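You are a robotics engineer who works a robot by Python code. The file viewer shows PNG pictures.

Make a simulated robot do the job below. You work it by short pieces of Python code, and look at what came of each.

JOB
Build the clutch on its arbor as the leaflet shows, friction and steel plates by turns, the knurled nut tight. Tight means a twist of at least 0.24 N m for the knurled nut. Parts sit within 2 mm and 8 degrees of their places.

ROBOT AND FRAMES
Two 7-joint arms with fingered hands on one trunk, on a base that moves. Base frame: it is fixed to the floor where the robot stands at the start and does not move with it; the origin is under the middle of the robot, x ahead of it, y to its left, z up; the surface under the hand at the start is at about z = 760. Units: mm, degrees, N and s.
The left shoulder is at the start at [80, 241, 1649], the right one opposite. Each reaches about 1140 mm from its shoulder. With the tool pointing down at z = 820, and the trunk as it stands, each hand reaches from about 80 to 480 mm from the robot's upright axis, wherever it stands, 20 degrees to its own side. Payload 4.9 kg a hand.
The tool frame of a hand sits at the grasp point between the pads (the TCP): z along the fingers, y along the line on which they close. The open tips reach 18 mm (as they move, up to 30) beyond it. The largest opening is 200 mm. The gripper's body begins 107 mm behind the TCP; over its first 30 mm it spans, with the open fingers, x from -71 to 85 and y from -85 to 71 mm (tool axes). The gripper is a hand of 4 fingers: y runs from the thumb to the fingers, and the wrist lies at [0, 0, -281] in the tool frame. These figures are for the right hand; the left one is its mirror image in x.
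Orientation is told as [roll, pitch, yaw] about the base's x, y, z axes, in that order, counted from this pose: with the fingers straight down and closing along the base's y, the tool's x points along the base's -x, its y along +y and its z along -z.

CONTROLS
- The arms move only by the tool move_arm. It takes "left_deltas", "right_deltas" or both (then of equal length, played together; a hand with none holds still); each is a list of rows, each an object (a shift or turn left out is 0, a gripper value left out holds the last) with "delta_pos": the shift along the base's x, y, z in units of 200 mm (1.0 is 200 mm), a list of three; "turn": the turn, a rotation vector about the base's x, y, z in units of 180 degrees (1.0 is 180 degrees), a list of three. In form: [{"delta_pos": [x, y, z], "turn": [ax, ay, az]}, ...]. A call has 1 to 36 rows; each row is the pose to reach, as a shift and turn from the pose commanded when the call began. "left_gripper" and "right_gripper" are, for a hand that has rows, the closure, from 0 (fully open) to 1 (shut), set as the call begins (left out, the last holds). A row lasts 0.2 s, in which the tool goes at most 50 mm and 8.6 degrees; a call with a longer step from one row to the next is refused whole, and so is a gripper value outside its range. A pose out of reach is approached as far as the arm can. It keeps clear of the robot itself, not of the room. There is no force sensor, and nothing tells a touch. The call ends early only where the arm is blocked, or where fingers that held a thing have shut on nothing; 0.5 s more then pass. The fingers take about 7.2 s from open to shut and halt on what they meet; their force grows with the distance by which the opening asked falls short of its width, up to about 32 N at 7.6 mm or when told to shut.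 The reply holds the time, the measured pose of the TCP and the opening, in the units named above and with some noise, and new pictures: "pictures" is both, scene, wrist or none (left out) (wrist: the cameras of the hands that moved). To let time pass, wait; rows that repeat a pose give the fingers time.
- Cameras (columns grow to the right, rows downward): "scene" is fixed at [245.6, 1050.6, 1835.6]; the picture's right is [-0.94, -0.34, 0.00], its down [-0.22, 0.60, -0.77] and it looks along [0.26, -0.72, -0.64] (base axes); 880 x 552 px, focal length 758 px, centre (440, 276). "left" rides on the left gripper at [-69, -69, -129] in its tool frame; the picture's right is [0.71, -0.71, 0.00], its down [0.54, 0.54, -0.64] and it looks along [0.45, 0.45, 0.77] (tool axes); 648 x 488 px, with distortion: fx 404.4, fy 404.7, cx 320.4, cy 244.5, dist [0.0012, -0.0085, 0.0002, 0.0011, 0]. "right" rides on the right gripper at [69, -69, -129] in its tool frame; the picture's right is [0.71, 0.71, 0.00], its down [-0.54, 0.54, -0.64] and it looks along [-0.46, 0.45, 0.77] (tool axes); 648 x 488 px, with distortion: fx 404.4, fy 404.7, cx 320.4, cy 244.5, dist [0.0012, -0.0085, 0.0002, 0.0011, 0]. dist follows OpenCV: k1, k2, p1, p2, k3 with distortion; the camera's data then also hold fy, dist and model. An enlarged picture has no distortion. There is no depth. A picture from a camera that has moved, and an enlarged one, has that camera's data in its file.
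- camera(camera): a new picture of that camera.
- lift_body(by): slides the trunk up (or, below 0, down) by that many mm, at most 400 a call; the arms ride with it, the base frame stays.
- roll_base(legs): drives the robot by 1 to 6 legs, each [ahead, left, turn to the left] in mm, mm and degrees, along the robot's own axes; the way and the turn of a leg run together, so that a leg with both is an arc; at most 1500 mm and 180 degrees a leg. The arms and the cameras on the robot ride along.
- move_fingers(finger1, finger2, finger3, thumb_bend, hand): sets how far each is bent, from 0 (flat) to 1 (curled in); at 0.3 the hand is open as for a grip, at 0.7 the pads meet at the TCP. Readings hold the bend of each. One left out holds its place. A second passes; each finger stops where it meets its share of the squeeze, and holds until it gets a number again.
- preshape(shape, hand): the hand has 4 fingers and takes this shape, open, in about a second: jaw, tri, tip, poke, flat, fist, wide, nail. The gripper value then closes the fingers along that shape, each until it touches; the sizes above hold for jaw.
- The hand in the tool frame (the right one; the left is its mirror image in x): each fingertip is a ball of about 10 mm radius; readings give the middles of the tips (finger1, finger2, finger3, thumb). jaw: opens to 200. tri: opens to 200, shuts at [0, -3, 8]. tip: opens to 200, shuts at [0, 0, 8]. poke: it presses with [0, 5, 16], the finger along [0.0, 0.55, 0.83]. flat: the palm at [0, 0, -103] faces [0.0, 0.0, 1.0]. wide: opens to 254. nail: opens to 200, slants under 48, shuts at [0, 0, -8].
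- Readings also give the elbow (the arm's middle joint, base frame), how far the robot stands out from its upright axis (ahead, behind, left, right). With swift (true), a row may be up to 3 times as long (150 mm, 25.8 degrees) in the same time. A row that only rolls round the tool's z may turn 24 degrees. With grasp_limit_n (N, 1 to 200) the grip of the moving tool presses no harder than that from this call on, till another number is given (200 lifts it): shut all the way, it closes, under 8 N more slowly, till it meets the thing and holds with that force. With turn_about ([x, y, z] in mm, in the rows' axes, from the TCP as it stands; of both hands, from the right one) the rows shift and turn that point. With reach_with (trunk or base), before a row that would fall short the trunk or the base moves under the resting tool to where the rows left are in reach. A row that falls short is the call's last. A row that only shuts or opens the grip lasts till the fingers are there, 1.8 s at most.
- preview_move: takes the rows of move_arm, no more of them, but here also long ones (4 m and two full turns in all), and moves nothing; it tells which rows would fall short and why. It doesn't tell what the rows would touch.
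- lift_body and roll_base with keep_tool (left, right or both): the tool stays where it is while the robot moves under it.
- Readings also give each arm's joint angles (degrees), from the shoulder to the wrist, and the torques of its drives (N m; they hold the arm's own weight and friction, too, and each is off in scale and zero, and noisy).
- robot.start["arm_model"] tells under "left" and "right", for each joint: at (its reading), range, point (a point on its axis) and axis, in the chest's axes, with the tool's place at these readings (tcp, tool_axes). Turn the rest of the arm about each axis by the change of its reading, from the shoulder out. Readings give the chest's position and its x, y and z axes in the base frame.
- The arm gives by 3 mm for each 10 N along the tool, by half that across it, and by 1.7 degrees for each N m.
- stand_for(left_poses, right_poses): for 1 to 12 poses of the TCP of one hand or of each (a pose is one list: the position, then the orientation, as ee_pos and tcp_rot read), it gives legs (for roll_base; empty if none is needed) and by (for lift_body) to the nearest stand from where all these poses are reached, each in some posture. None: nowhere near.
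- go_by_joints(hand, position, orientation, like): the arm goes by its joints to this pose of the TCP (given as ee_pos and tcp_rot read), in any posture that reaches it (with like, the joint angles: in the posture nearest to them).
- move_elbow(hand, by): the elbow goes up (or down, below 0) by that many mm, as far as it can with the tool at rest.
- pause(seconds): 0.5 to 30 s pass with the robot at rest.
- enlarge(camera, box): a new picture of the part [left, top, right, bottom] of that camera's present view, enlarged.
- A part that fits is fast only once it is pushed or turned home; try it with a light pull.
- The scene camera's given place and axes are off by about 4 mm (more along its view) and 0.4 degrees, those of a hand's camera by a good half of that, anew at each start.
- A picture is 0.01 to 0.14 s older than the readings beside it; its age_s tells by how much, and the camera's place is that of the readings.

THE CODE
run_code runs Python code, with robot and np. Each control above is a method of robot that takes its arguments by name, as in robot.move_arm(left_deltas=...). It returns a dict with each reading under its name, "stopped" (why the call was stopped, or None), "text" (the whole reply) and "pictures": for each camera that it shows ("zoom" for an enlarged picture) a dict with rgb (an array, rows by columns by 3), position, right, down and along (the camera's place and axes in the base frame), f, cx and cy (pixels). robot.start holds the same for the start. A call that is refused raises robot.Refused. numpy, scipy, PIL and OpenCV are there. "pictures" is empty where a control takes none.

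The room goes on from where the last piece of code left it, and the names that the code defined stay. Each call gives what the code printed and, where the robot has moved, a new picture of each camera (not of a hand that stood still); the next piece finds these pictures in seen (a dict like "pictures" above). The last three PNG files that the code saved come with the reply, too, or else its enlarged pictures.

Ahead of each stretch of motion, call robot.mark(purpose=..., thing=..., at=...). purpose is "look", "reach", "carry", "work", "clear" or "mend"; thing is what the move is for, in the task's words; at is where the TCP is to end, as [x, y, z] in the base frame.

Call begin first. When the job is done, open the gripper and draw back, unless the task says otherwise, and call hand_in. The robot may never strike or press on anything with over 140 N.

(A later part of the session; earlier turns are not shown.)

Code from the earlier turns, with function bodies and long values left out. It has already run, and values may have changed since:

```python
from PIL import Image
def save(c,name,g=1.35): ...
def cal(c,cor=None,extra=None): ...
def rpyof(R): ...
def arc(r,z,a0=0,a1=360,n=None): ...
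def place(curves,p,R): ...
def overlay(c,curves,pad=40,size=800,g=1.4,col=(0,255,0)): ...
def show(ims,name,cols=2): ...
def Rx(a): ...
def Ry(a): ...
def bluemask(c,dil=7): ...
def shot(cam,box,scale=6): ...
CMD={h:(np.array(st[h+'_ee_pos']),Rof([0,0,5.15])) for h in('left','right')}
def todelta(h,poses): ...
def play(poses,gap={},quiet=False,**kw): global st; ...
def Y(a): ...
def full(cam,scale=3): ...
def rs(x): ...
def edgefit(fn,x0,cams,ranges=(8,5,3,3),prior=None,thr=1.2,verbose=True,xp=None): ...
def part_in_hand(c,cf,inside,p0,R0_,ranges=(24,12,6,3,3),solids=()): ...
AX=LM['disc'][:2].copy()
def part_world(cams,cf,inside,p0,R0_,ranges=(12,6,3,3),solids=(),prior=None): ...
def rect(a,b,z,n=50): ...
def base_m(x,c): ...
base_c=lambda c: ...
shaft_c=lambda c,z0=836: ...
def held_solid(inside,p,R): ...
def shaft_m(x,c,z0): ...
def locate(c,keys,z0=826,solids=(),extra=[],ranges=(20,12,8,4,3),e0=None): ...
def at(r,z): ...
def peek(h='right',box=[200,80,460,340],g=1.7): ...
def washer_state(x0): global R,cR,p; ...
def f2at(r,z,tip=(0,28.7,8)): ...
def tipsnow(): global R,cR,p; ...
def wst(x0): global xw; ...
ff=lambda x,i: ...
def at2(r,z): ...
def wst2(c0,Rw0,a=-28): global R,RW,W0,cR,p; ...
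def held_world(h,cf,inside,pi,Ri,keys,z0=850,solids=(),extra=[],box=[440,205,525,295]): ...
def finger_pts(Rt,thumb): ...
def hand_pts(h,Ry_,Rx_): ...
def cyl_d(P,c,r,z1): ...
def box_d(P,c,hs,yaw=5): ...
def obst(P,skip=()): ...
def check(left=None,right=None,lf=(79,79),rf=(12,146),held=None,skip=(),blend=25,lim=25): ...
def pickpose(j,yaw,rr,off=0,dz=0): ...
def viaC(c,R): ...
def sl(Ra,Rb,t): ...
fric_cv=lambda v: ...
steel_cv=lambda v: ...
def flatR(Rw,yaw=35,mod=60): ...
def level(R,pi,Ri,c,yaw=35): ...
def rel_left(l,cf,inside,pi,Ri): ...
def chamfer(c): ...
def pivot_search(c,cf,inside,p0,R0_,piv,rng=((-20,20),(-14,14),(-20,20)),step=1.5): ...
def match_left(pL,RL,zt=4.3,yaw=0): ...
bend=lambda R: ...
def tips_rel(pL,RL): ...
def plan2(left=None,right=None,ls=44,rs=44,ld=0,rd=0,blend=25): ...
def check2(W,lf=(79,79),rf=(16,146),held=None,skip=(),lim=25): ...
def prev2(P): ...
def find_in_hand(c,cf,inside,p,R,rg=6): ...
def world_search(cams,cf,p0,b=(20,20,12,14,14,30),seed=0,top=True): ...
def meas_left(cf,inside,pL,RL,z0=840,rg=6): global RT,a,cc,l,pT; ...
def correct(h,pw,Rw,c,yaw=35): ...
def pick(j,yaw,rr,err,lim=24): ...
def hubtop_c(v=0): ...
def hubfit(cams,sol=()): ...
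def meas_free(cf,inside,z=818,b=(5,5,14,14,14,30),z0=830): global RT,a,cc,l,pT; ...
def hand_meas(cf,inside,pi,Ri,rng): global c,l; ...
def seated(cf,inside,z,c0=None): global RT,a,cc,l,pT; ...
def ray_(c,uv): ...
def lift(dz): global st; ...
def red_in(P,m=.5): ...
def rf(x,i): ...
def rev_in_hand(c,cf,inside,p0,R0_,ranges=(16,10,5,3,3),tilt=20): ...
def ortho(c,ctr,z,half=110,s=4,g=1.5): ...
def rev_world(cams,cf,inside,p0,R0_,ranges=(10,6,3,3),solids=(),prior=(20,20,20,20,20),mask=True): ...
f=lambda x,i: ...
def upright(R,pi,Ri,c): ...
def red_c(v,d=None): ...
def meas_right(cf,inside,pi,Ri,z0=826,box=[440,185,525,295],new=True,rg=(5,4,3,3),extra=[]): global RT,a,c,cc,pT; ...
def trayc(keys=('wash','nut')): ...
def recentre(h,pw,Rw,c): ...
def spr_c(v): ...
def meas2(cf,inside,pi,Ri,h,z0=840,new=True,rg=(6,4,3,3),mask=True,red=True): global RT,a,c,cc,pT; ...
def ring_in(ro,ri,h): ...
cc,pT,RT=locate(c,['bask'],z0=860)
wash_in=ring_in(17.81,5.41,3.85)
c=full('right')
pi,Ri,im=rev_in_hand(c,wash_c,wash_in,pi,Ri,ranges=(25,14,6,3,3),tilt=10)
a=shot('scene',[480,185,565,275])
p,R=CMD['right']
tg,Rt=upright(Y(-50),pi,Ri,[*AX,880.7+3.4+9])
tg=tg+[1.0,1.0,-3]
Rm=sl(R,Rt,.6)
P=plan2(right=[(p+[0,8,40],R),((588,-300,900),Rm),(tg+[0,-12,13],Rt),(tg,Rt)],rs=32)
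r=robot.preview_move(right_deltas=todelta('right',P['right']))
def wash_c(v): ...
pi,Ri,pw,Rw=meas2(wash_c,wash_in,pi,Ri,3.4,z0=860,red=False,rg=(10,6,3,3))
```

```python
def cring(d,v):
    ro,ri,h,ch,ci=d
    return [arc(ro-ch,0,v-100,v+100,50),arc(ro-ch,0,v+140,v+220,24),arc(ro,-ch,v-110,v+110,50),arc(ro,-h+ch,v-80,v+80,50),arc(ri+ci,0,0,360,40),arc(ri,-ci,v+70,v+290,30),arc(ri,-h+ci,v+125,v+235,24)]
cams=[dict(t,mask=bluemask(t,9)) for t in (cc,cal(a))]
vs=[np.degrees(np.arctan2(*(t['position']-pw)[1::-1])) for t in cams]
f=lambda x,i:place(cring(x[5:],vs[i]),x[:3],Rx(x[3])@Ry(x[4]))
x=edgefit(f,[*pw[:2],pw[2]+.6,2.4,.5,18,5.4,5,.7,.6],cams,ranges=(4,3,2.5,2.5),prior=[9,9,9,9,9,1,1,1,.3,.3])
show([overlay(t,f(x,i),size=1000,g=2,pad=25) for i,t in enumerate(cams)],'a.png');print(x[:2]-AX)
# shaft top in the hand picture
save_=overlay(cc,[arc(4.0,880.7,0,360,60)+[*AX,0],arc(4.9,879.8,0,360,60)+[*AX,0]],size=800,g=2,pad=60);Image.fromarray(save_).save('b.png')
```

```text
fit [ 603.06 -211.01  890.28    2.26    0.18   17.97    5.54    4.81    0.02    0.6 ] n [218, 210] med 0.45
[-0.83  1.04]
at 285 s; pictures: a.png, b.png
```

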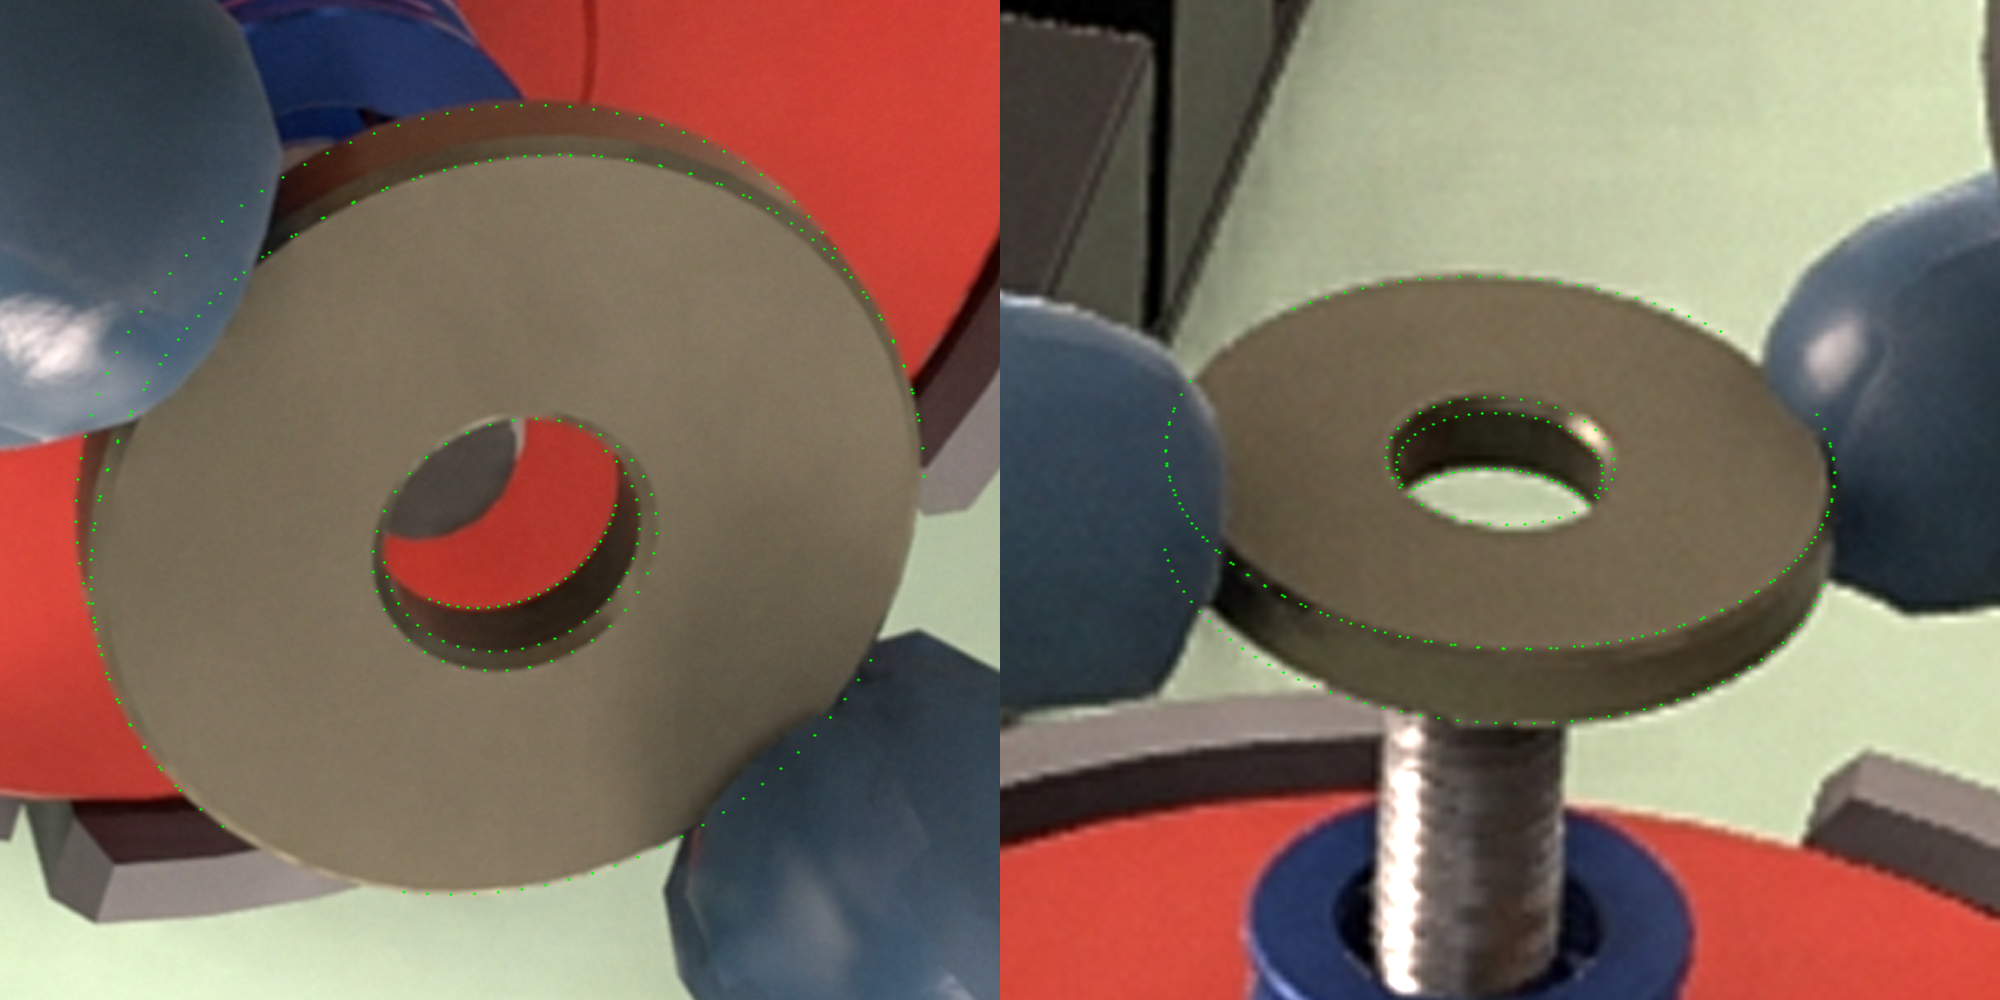

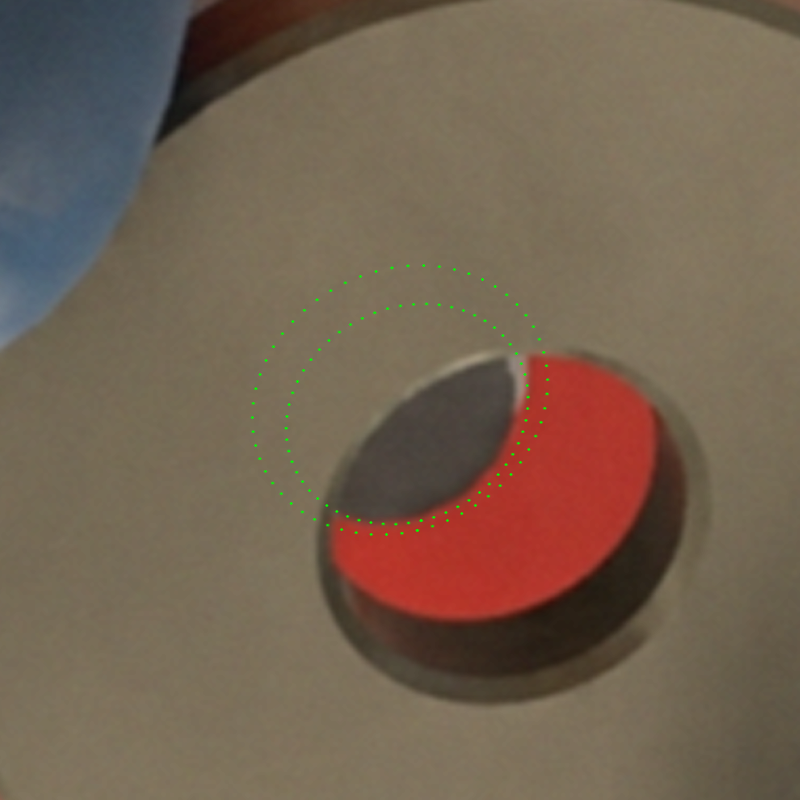

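```python
WD=[18.05,5.54,5.0,.45,.6]
def fitring(d,pw,Rw,new=True,z0=860,inside=None,tp=9,rg=(10,6,3,2.5,2.5)):
    global c,a,cc,pT,RT
    if new: c=full('right');a=shot('scene',[440,185,525,275])
    cc,pT,RT=locate(c,['bask'],z0=z0,solids=[held_solid(ring_in(*d[:3]),pw,Rw)])
    cams=[dict(t,mask=bluemask(t,9)) for t in (cc,cal(a))]
    vs=[np.degrees(np.arctan2(*((t['position']-pw)@Rw)[1::-1])) for t in cams]
    f=lambda x,i:place(cring(d,vs[i]),x[:3],Rx(x[3])@Ry(x[4])@Rw)
    x=edgefit(f,[*pw,0,0],cams,ranges=rg,prior=[9,9,9,tp,tp]);R2=Rx(x[3])@Ry(x[4])@Rw;p2=x[:3]
    print('top',p2-[*AX,0],'bottom',p2-d[2]*R2[:,2]-[*AX,0],'tilt',np.degrees(R2[:2,2]),'in hand',RT.T@(p2-pT),np.degrees((RT.T@R2)[:2,2]))
    show([overlay(t,f(x,i)+[arc(4.0,880.7,0,360,30)+[*AX,0]],size=900,g=1.8,pad=35) for i,t in enumerate(cams)],'a.png');return p2,R2
pw=x[:3].copy();Rw=Rx(x[3])@Ry(x[4])
tgt=np.array([AX[0]-.5,AX[1]+.3,887.2])
p1,R1=recentre('right',pw,Rw,tgt)
play({'right':[(p1,R1)]})
pw,Rw=fitring(WD,tgt,np.eye(3))
```

```text
t 285.7 stopped None chest [236.7, -301.2, 1589.9]
right pos [605.1, -211.5, 877.6] cmd [ 606.22 -211.27  877.81] rot [4.2, 12.9, -49.4] gap 32.3 
   tips [[130.8, 0.3, -1.5], [0.0, 25.0, -7.8], [-133.0, -0.2, -2.5], [0.6, -26.2, -7.7]] bend [0.16, 0.7, 0.13, 0.59] 
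   q [-56.3, -8.5, 16.9, 105.3, 15.0, -91.6, 5.8] tq [0.15, 12.46, -0.3, 12.8, 0.17, 0.14, -0.01] elbow [332.3, -561.9, 1143.4]
["right joints allow a turn about the tool's z of: [170.0, -180.0]"]
fit [ 0.   -0.   -0.01 -0.45  0.2   0.36] n [470] med 0.73
right at [ 604.47 -211.92  878.43] [  4.18  13.02 -49.42] err [-1.75 -0.65  0.62]
fit [ 604.11 -212.04  885.94   -0.63   -1.19] n [206, 213] med 0.44
top [  0.23   0.02 885.94] bottom [  0.33  -0.04 880.95] tilt [-1.19  0.63] in hand [ 1.84  0.18 -7.29] [14.12  3.55]
at 286 s; pictures: scene, right, a.png
```

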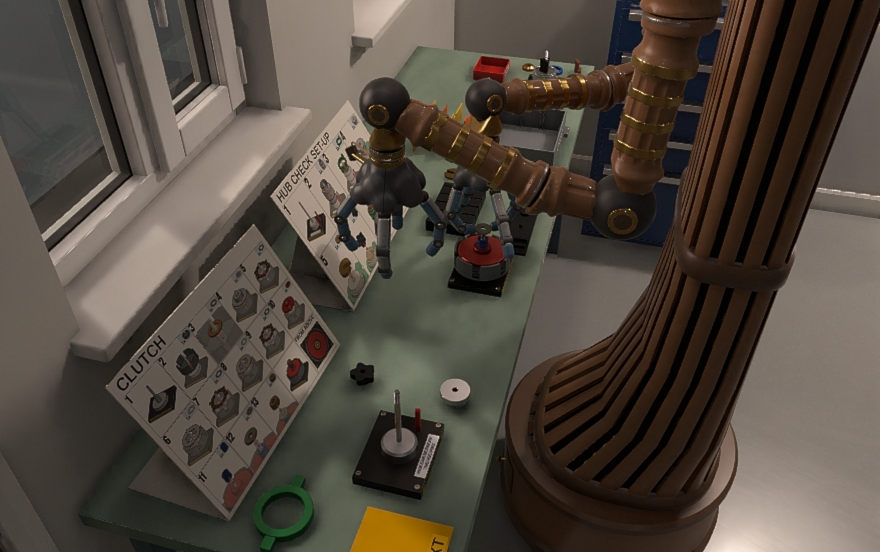

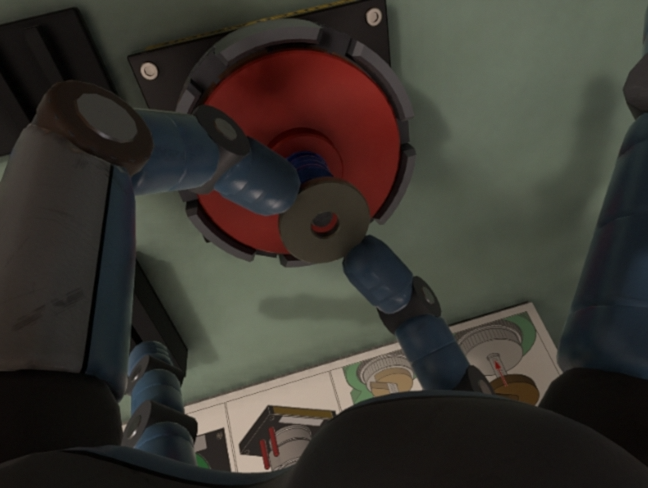

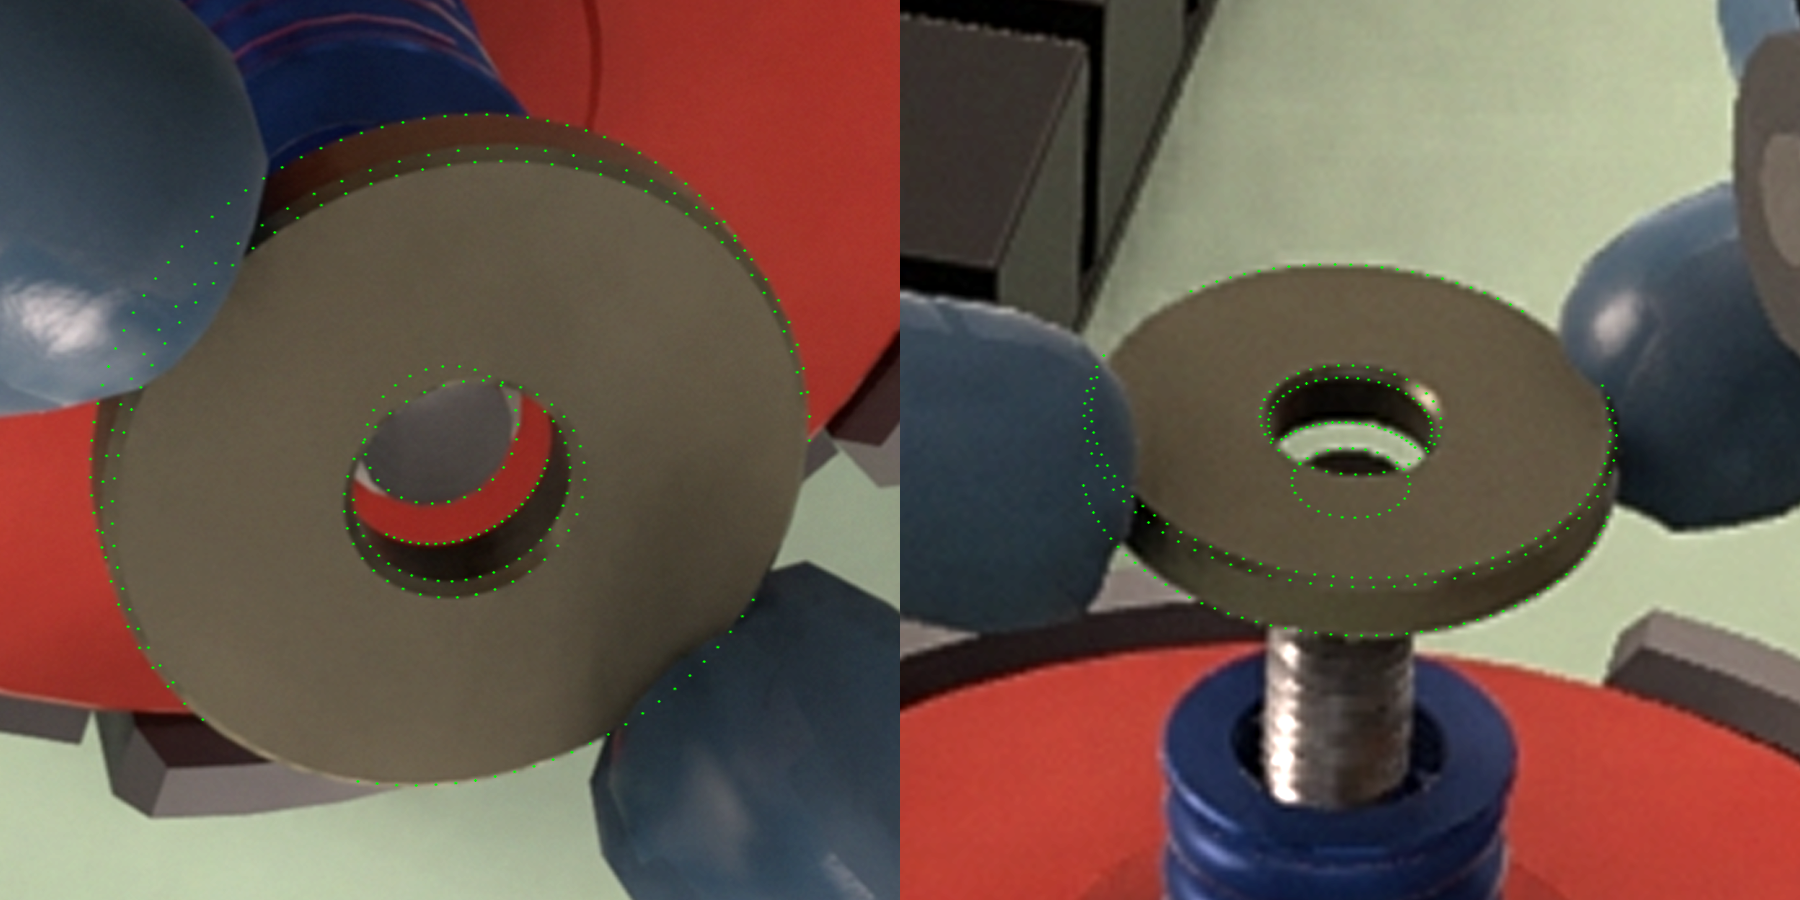

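```python
p,R=CMD['right']
play({'right':[(p+[-.35,0,-2],R),(p+[-.4,0,-4.5],R)]})
pw,Rw=fitring(WD,pw+[0,0,-4.5],Rw)
```

```text
t 286.8 stopped None chest [236.6, -301.4, 1589.9]
right pos [605.5, -212.5, 874.7] cmd [ 605.82 -211.27  873.31] rot [4.2, 12.9, -49.4] gap 32.3 
   tips [[130.8, 0.3, -1.5], [0.0, 25.0, -7.8], [-133.0, -0.2, -2.5], [0.6, -26.2, -7.7]] bend [0.16, 0.7, 0.13, 0.59] 
   q [-56.2, -8.6, 16.9, 104.8, 15.0, -91.2, 5.6] tq [1.04, 11.14, 0.08, 12.85, 0.22, 0.16, 0.02] elbow [332.3, -561.9, 1143.4]
["right joints allow a turn about the tool's z of: [170.0, -180.0]"]
fit [ 0.   -0.01 -0.01  0.56 -0.58  0.01] n [481] med 0.74
right at [ 604.88 -212.78  874.44] [  4.13  12.97 -49.44] err [-0.94 -1.51  1.13]
fit [ 604.39 -212.91  882.22    0.01    0.36] n [204, 206] med 0.47
top [  0.5   -0.86 882.22] bottom [  0.57  -0.91 877.22] tilt [-0.83  0.62] in hand [ 1.97  0.09 -7.54] [13.84  3.78]
at 287 s; pictures: scene, right, a.png
```

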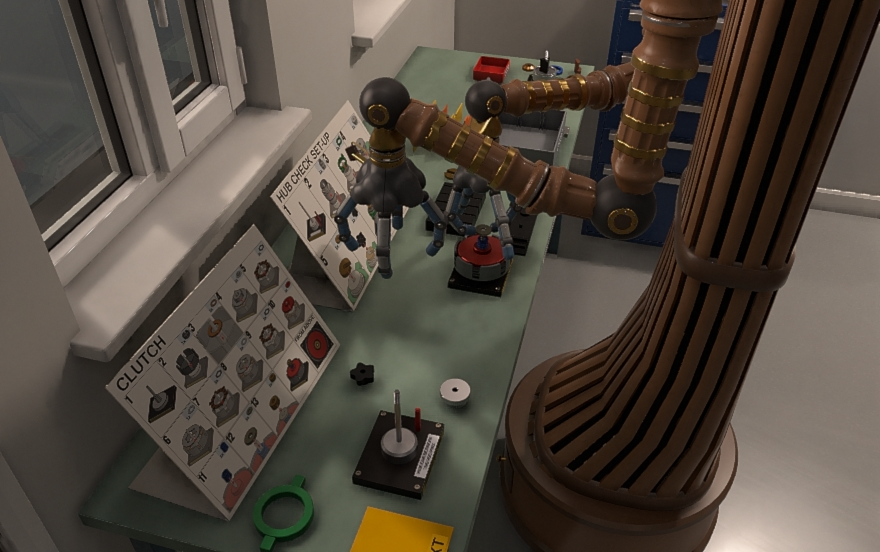

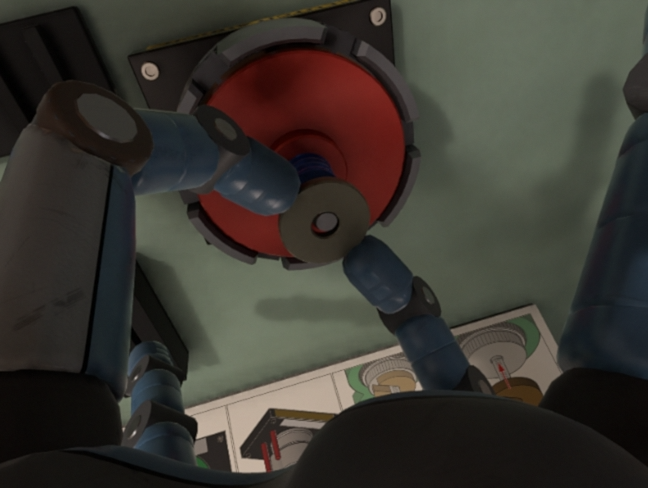

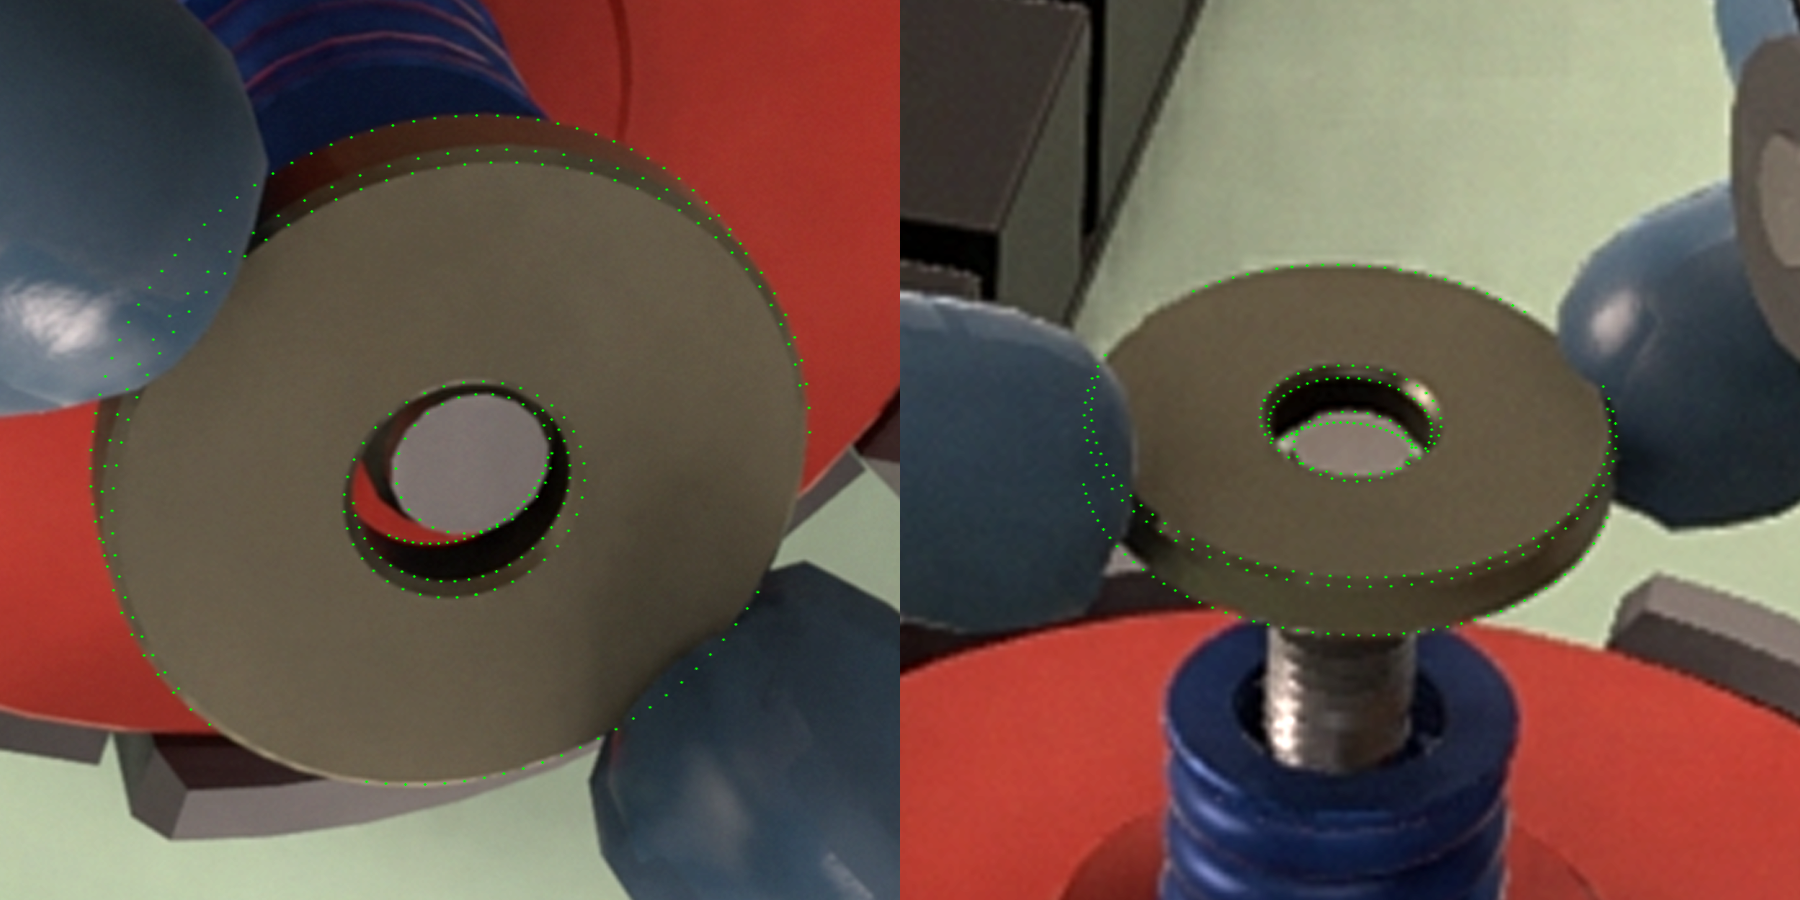

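```python
p,R=CMD['right']
play({'right':[(p+[-.6,.9,-z],R) for z in (3,8,13,16.5,18.6)]})
pw,Rw=fitring(WD,np.array([*AX,863.7]),np.eye(3),z0=866)
```

```text
t 288.1 stopped None chest [236.7, -301.4, 1589.9]
right pos [603.0, -212.3, 856.7] cmd [ 605.22 -210.37  854.71] rot [4.2, 12.9, -49.4] gap 32.4 
   tips [[130.8, 0.3, -1.5], [-0.9, 24.9, -7.3], [-133.0, -0.2, -2.5], [0.6, -26.2, -7.7]] bend [0.16, 0.7, 0.13, 0.59] 
   q [-56.1, -8.6, 16.6, 102.4, 14.9, -88.9, 5.1] tq [1.16, 12.54, 0.24, 12.29, 0.27, 0.26, -0.04] elbow [332.3, -565.7, 1141.0]
["right joints allow a turn about the tool's z of: [170.0, -180.0]"]
fit [-0.02 -0.   -0.01 -2.11 -1.07 -0.4 ] n [588] med 0.79
right at [ 604.13 -212.44  857.53] [  4.18  12.92 -49.34] err [-1.09 -2.07  2.82]
fit [ 603.91 -212.87  865.3    -1.46   -1.5 ] n [198, 196] med 0.6
top [  0.02  -0.81 865.3 ] bottom [  0.15  -0.94 860.3 ] tilt [-1.5   1.46] in hand [ 1.57  0.11 -7.63] [14.84  3.85]
at 288 s; pictures: scene, right, a.png
```

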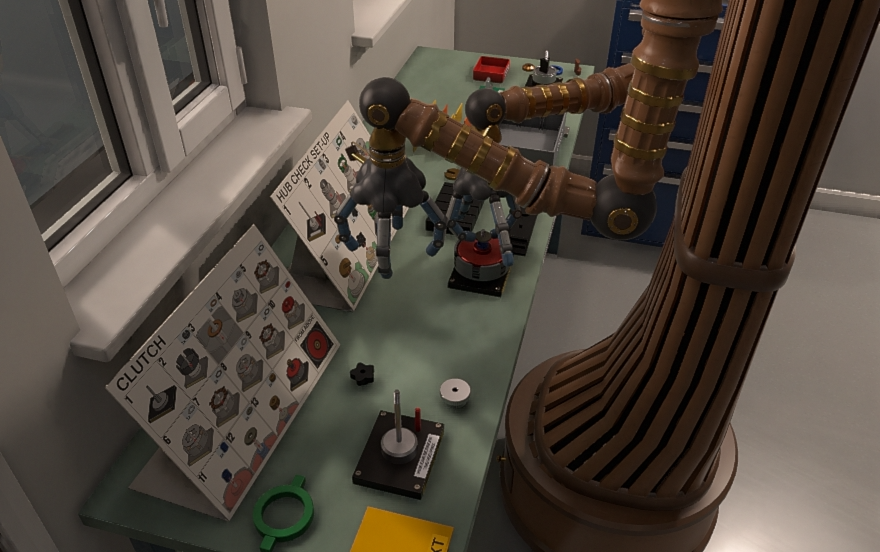

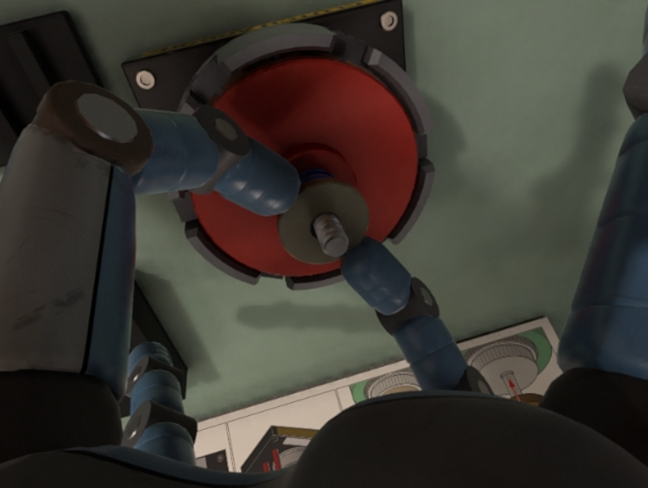

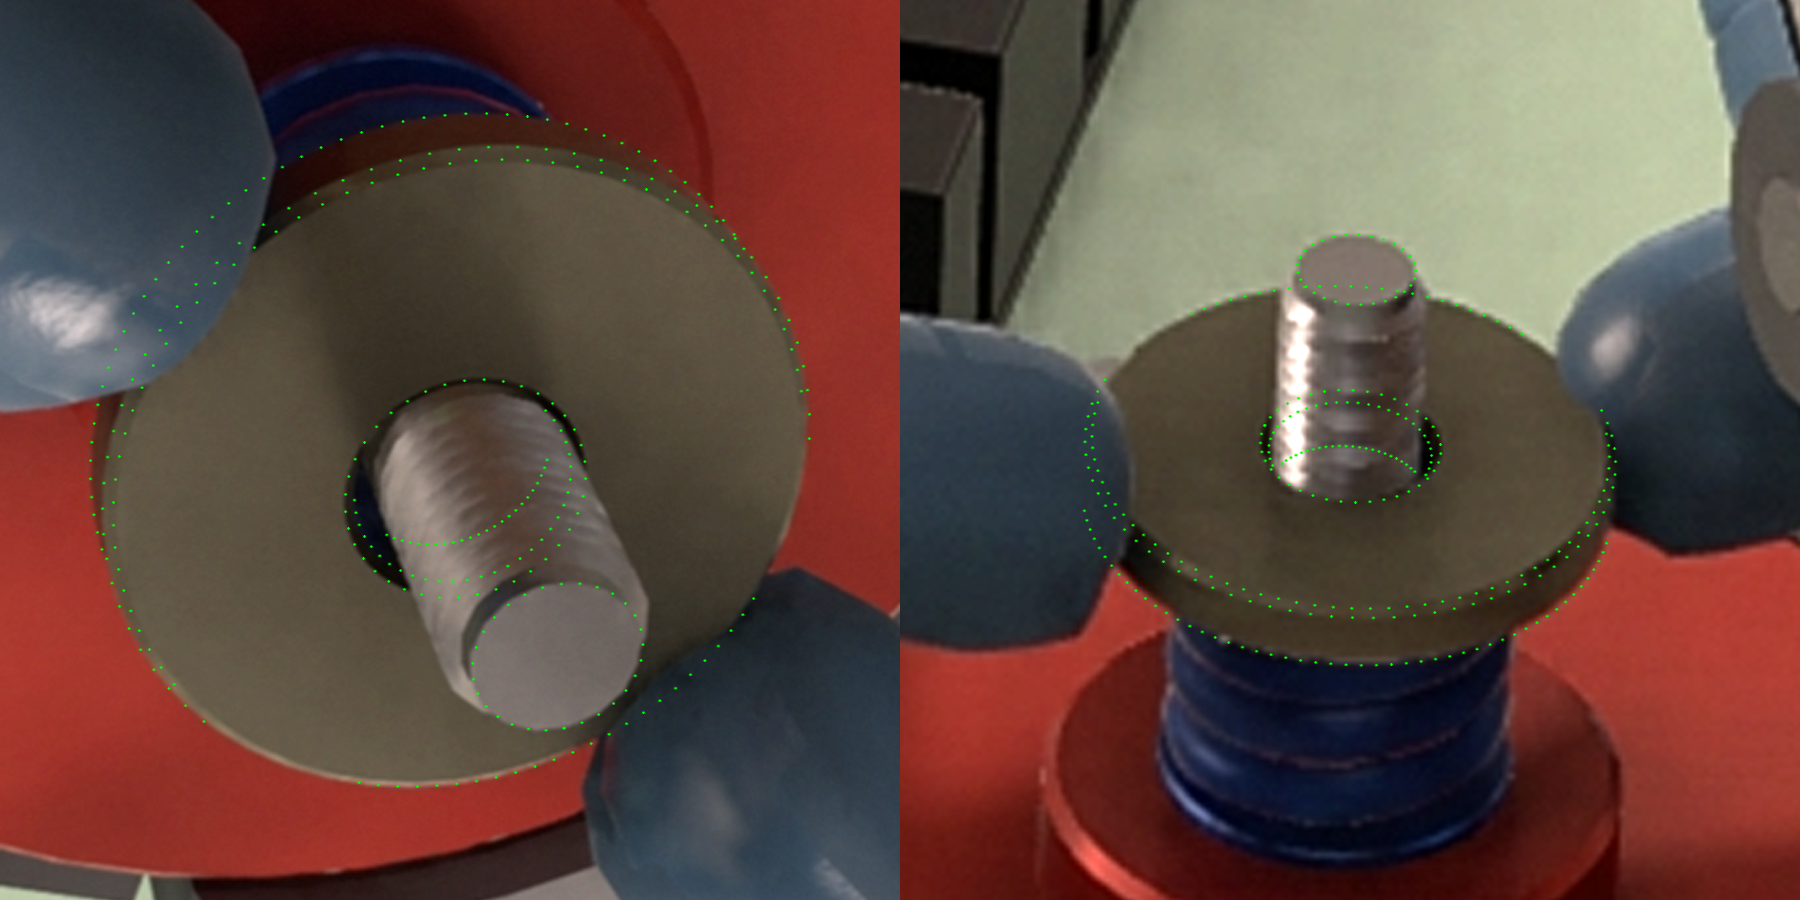

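```python
p,R=CMD['right']
play({'right':[(p+[0,.4,-1.5],R)]},quiet=True)
robot.mark(purpose='clear',thing='washer',at=[AX[0],AX[1],900])
p,R=CMD['right']
play({'right':[(p,R)]},{'right':46})
pw,Rw=fitring(WD,np.array([*AX,863.5]),np.eye(3),z0=866)
NUT=np.array([577.3,-522.9,782.6])
P=plan2(right=[((p[0],p[1],897),sl(R,Y(-48),.5)),((595,-300,905),Y(-38)),((NUT[0],NUT[1]+3,850),Y(-12)),((NUT[0],NUT[1]+3,790),Y(-12))],rs=44)
print(np.array([q[0] for q in P['right']]));check2(P,rf=(33,146),skip=('spr','wash'))
print(robot.preview_move(right_deltas=todelta('right',P['right']))['text'])
```

```text
t 290.0 stopped None chest [236.6, -301.4, 1589.9]
right pos [604.5, -211.8, 854.8] cmd [ 605.22 -209.97  853.21] rot [4.2, 12.9, -49.4] gap 47.3 
   tips [[144.9, 0.2, -12.3], [-1.6, 32.3, -7.4], [-141.8, -0.6, -9.9], [0.4, -33.2, -7.9]] bend [0.0, 0.66, 0.0, 0.56] 
   q [-56.1, -8.5, 16.6, 102.1, 14.9, -88.5, 5.1] tq [0.26, 11.84, -0.42, 12.47, 0.21, 0.21, 0.02] elbow [332.2, -566.4, 1142.7]
["right joints allow a turn about the tool's z of: [170.0, -180.0]"]
fit [-0.02 -0.01 -0.01 -0.77  0.39  0.04] n [581] med 0.71
right at [ 604.19 -212.1   854.65] [  4.16  12.93 -49.48] err [-1.03 -2.13  1.44]
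fit [ 603.91 -212.77  863.59   -0.34    0.08] n [222, 233] med 0.58
top [  0.03  -0.72 863.59] bottom [  0.02  -0.75 858.59] tilt [0.08 0.34] in hand [ 1.68 -0.01 -8.81] [13.02  4.33]
[[ 605.22 -210.    866.78]
 [ 604.78 -213.87  891.12]
 [ 600.9  -248.06  900.38]
 [ 596.13 -290.51  903.63]
 [ 592.4  -332.28  896.92]
 [ 589.06 -373.8   886.54]
 [ 585.72 -415.32  876.16]
 [ 582.38 -456.84  865.77]
 [ 579.05 -498.18  855.24]
 [ 577.33 -519.53  831.21]
 [ 577.3  -519.9   803.59]
 [ 577.3  -519.9   790.  ]]
12 rows {'right-basket': (18.9, 0), 'right-shaft': (11.9, 2), 'right-table': (11.0, 11), 'right-nut': (4.1, 11)}
every row is in reach
right fingertips at the last pose, as now bent (base frame): [[435.0, -491.0, 804.0], [585.0, -489.0, 800.0], [716.0, -551.0, 801.0], [570.0, -554.0, 799.0]]
at 290 s; pictures: scene, right, a.png
```

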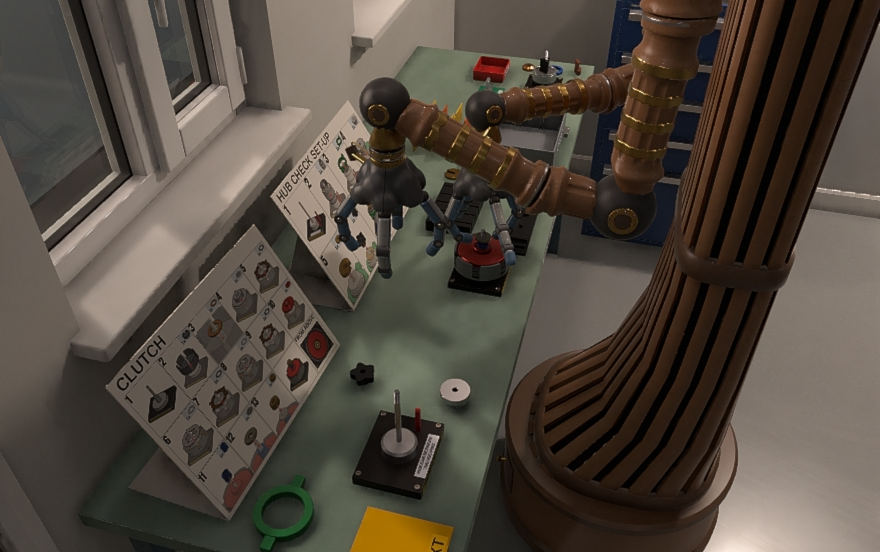

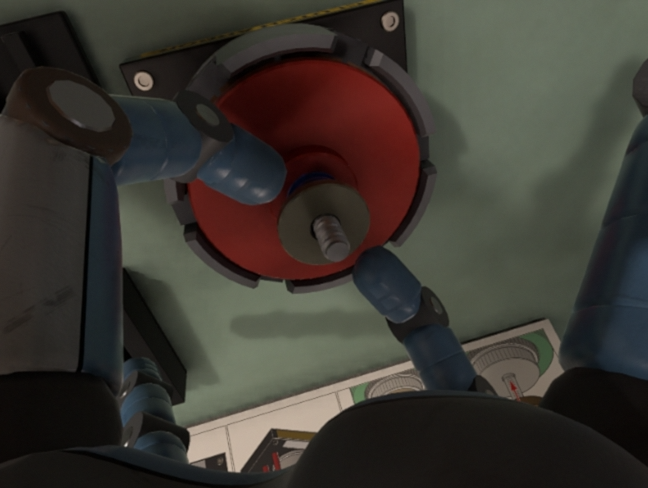

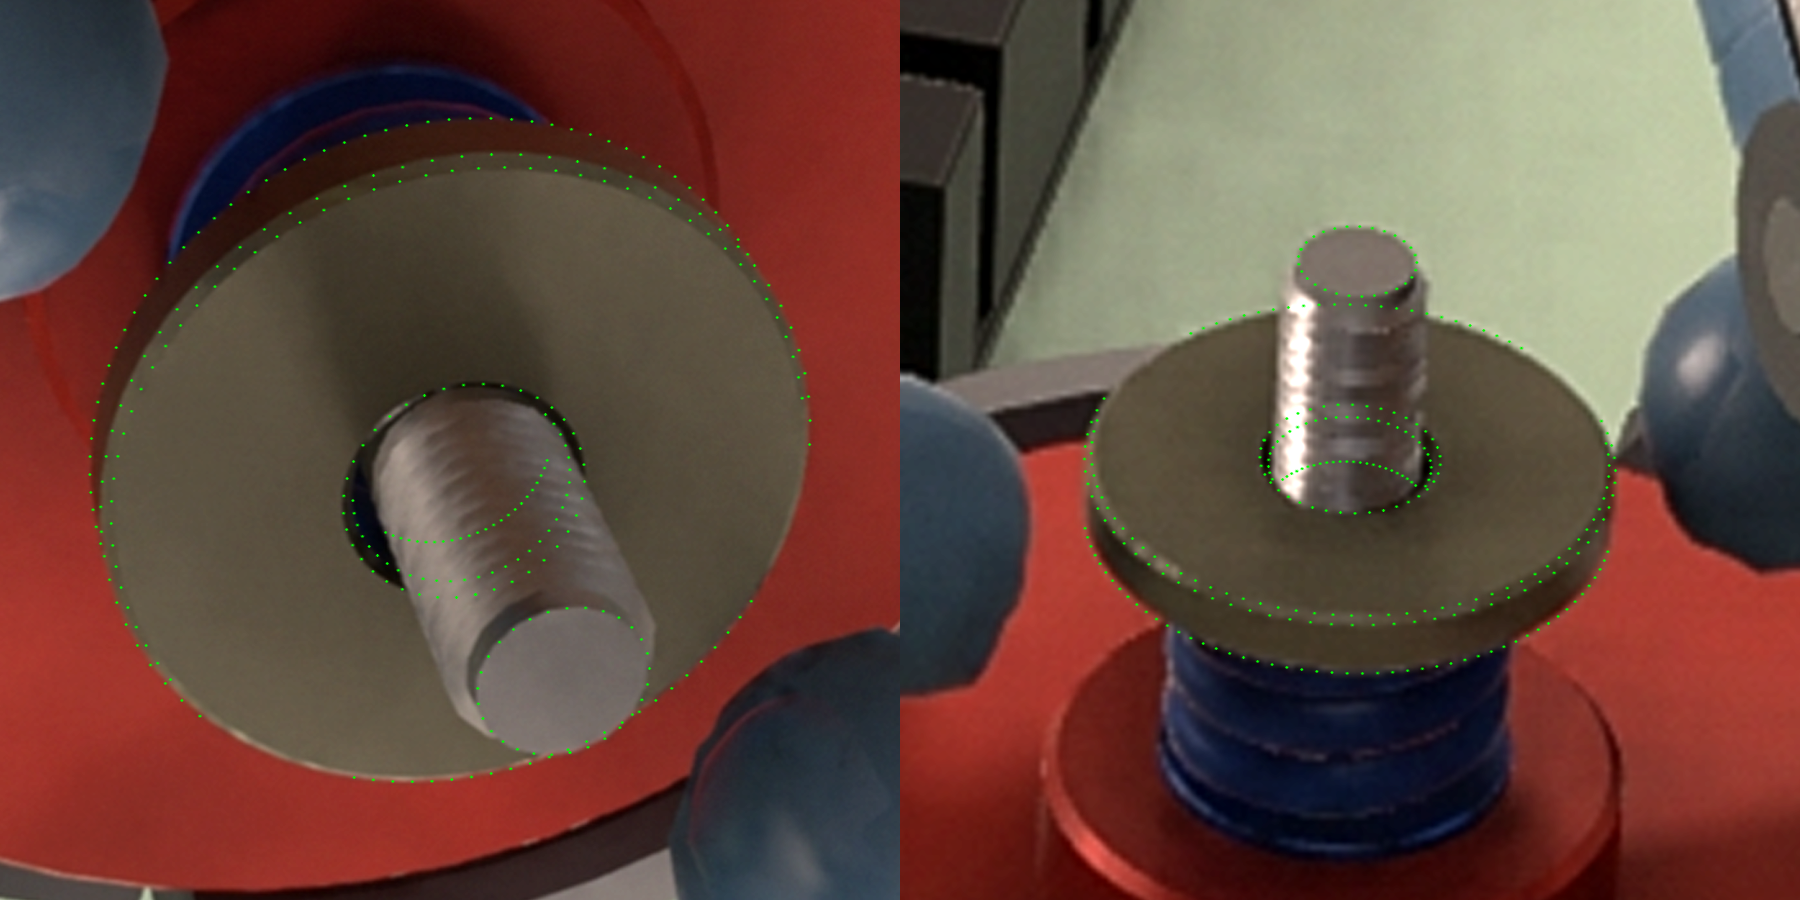

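```python
robot.mark(purpose='reach',thing='knurled nut',at=[NUT[0],NUT[1],770])
play(P)
c=full('right');save(c,'c.png')
ND=[16.05,5.4,14,.7,.7]
def nut_c(v): return cring(ND,v)[:-1]
nut_in=ring_in(*ND[:3])
p,R=CMD['right']
pi,Ri,im=rev_in_hand(c,nut_c,nut_in,[0,0,7.5],R.T,ranges=(30,20,12,6,3,3),tilt=.3)
print('nut rel cmd',p+R@pi,'vs',NUT);show([im],'a.png')
```

```text
t 293.6 stopped None chest [236.7, -303.5, 1590.2]
right pos [576.3, -521.7, 791.3] cmd [ 577.3 -519.9  790. ] rot [0.0, 0.0, -11.8] gap 47.7 
   tips [[145.7, -0.1, -12.9], [-1.6, 32.3, -7.4], [-145.8, -0.2, -13.0], [0.4, -33.2, -7.9]] bend [0.0, 0.66, 0.0, 0.56] 
   q [-61.4, -36.0, 28.6, 108.7, 16.9, -76.5, -39.3] tq [0.82, -6.83, 3.17, 11.46, -0.05, -0.12, -0.06] elbow [258.9, -758.1, 1206.4]
["right joints allow a turn about the tool's z of: [220.0, -170.0]"]
in hand [-2.32 -1.44  9.07] tilt [ 0.19 -0.07]
nut rel cmd [ 579.27 -521.8   780.93] vs [ 577.3 -522.9  782.6]
at 294 s; pictures: scene, right, c.png, a.png
```

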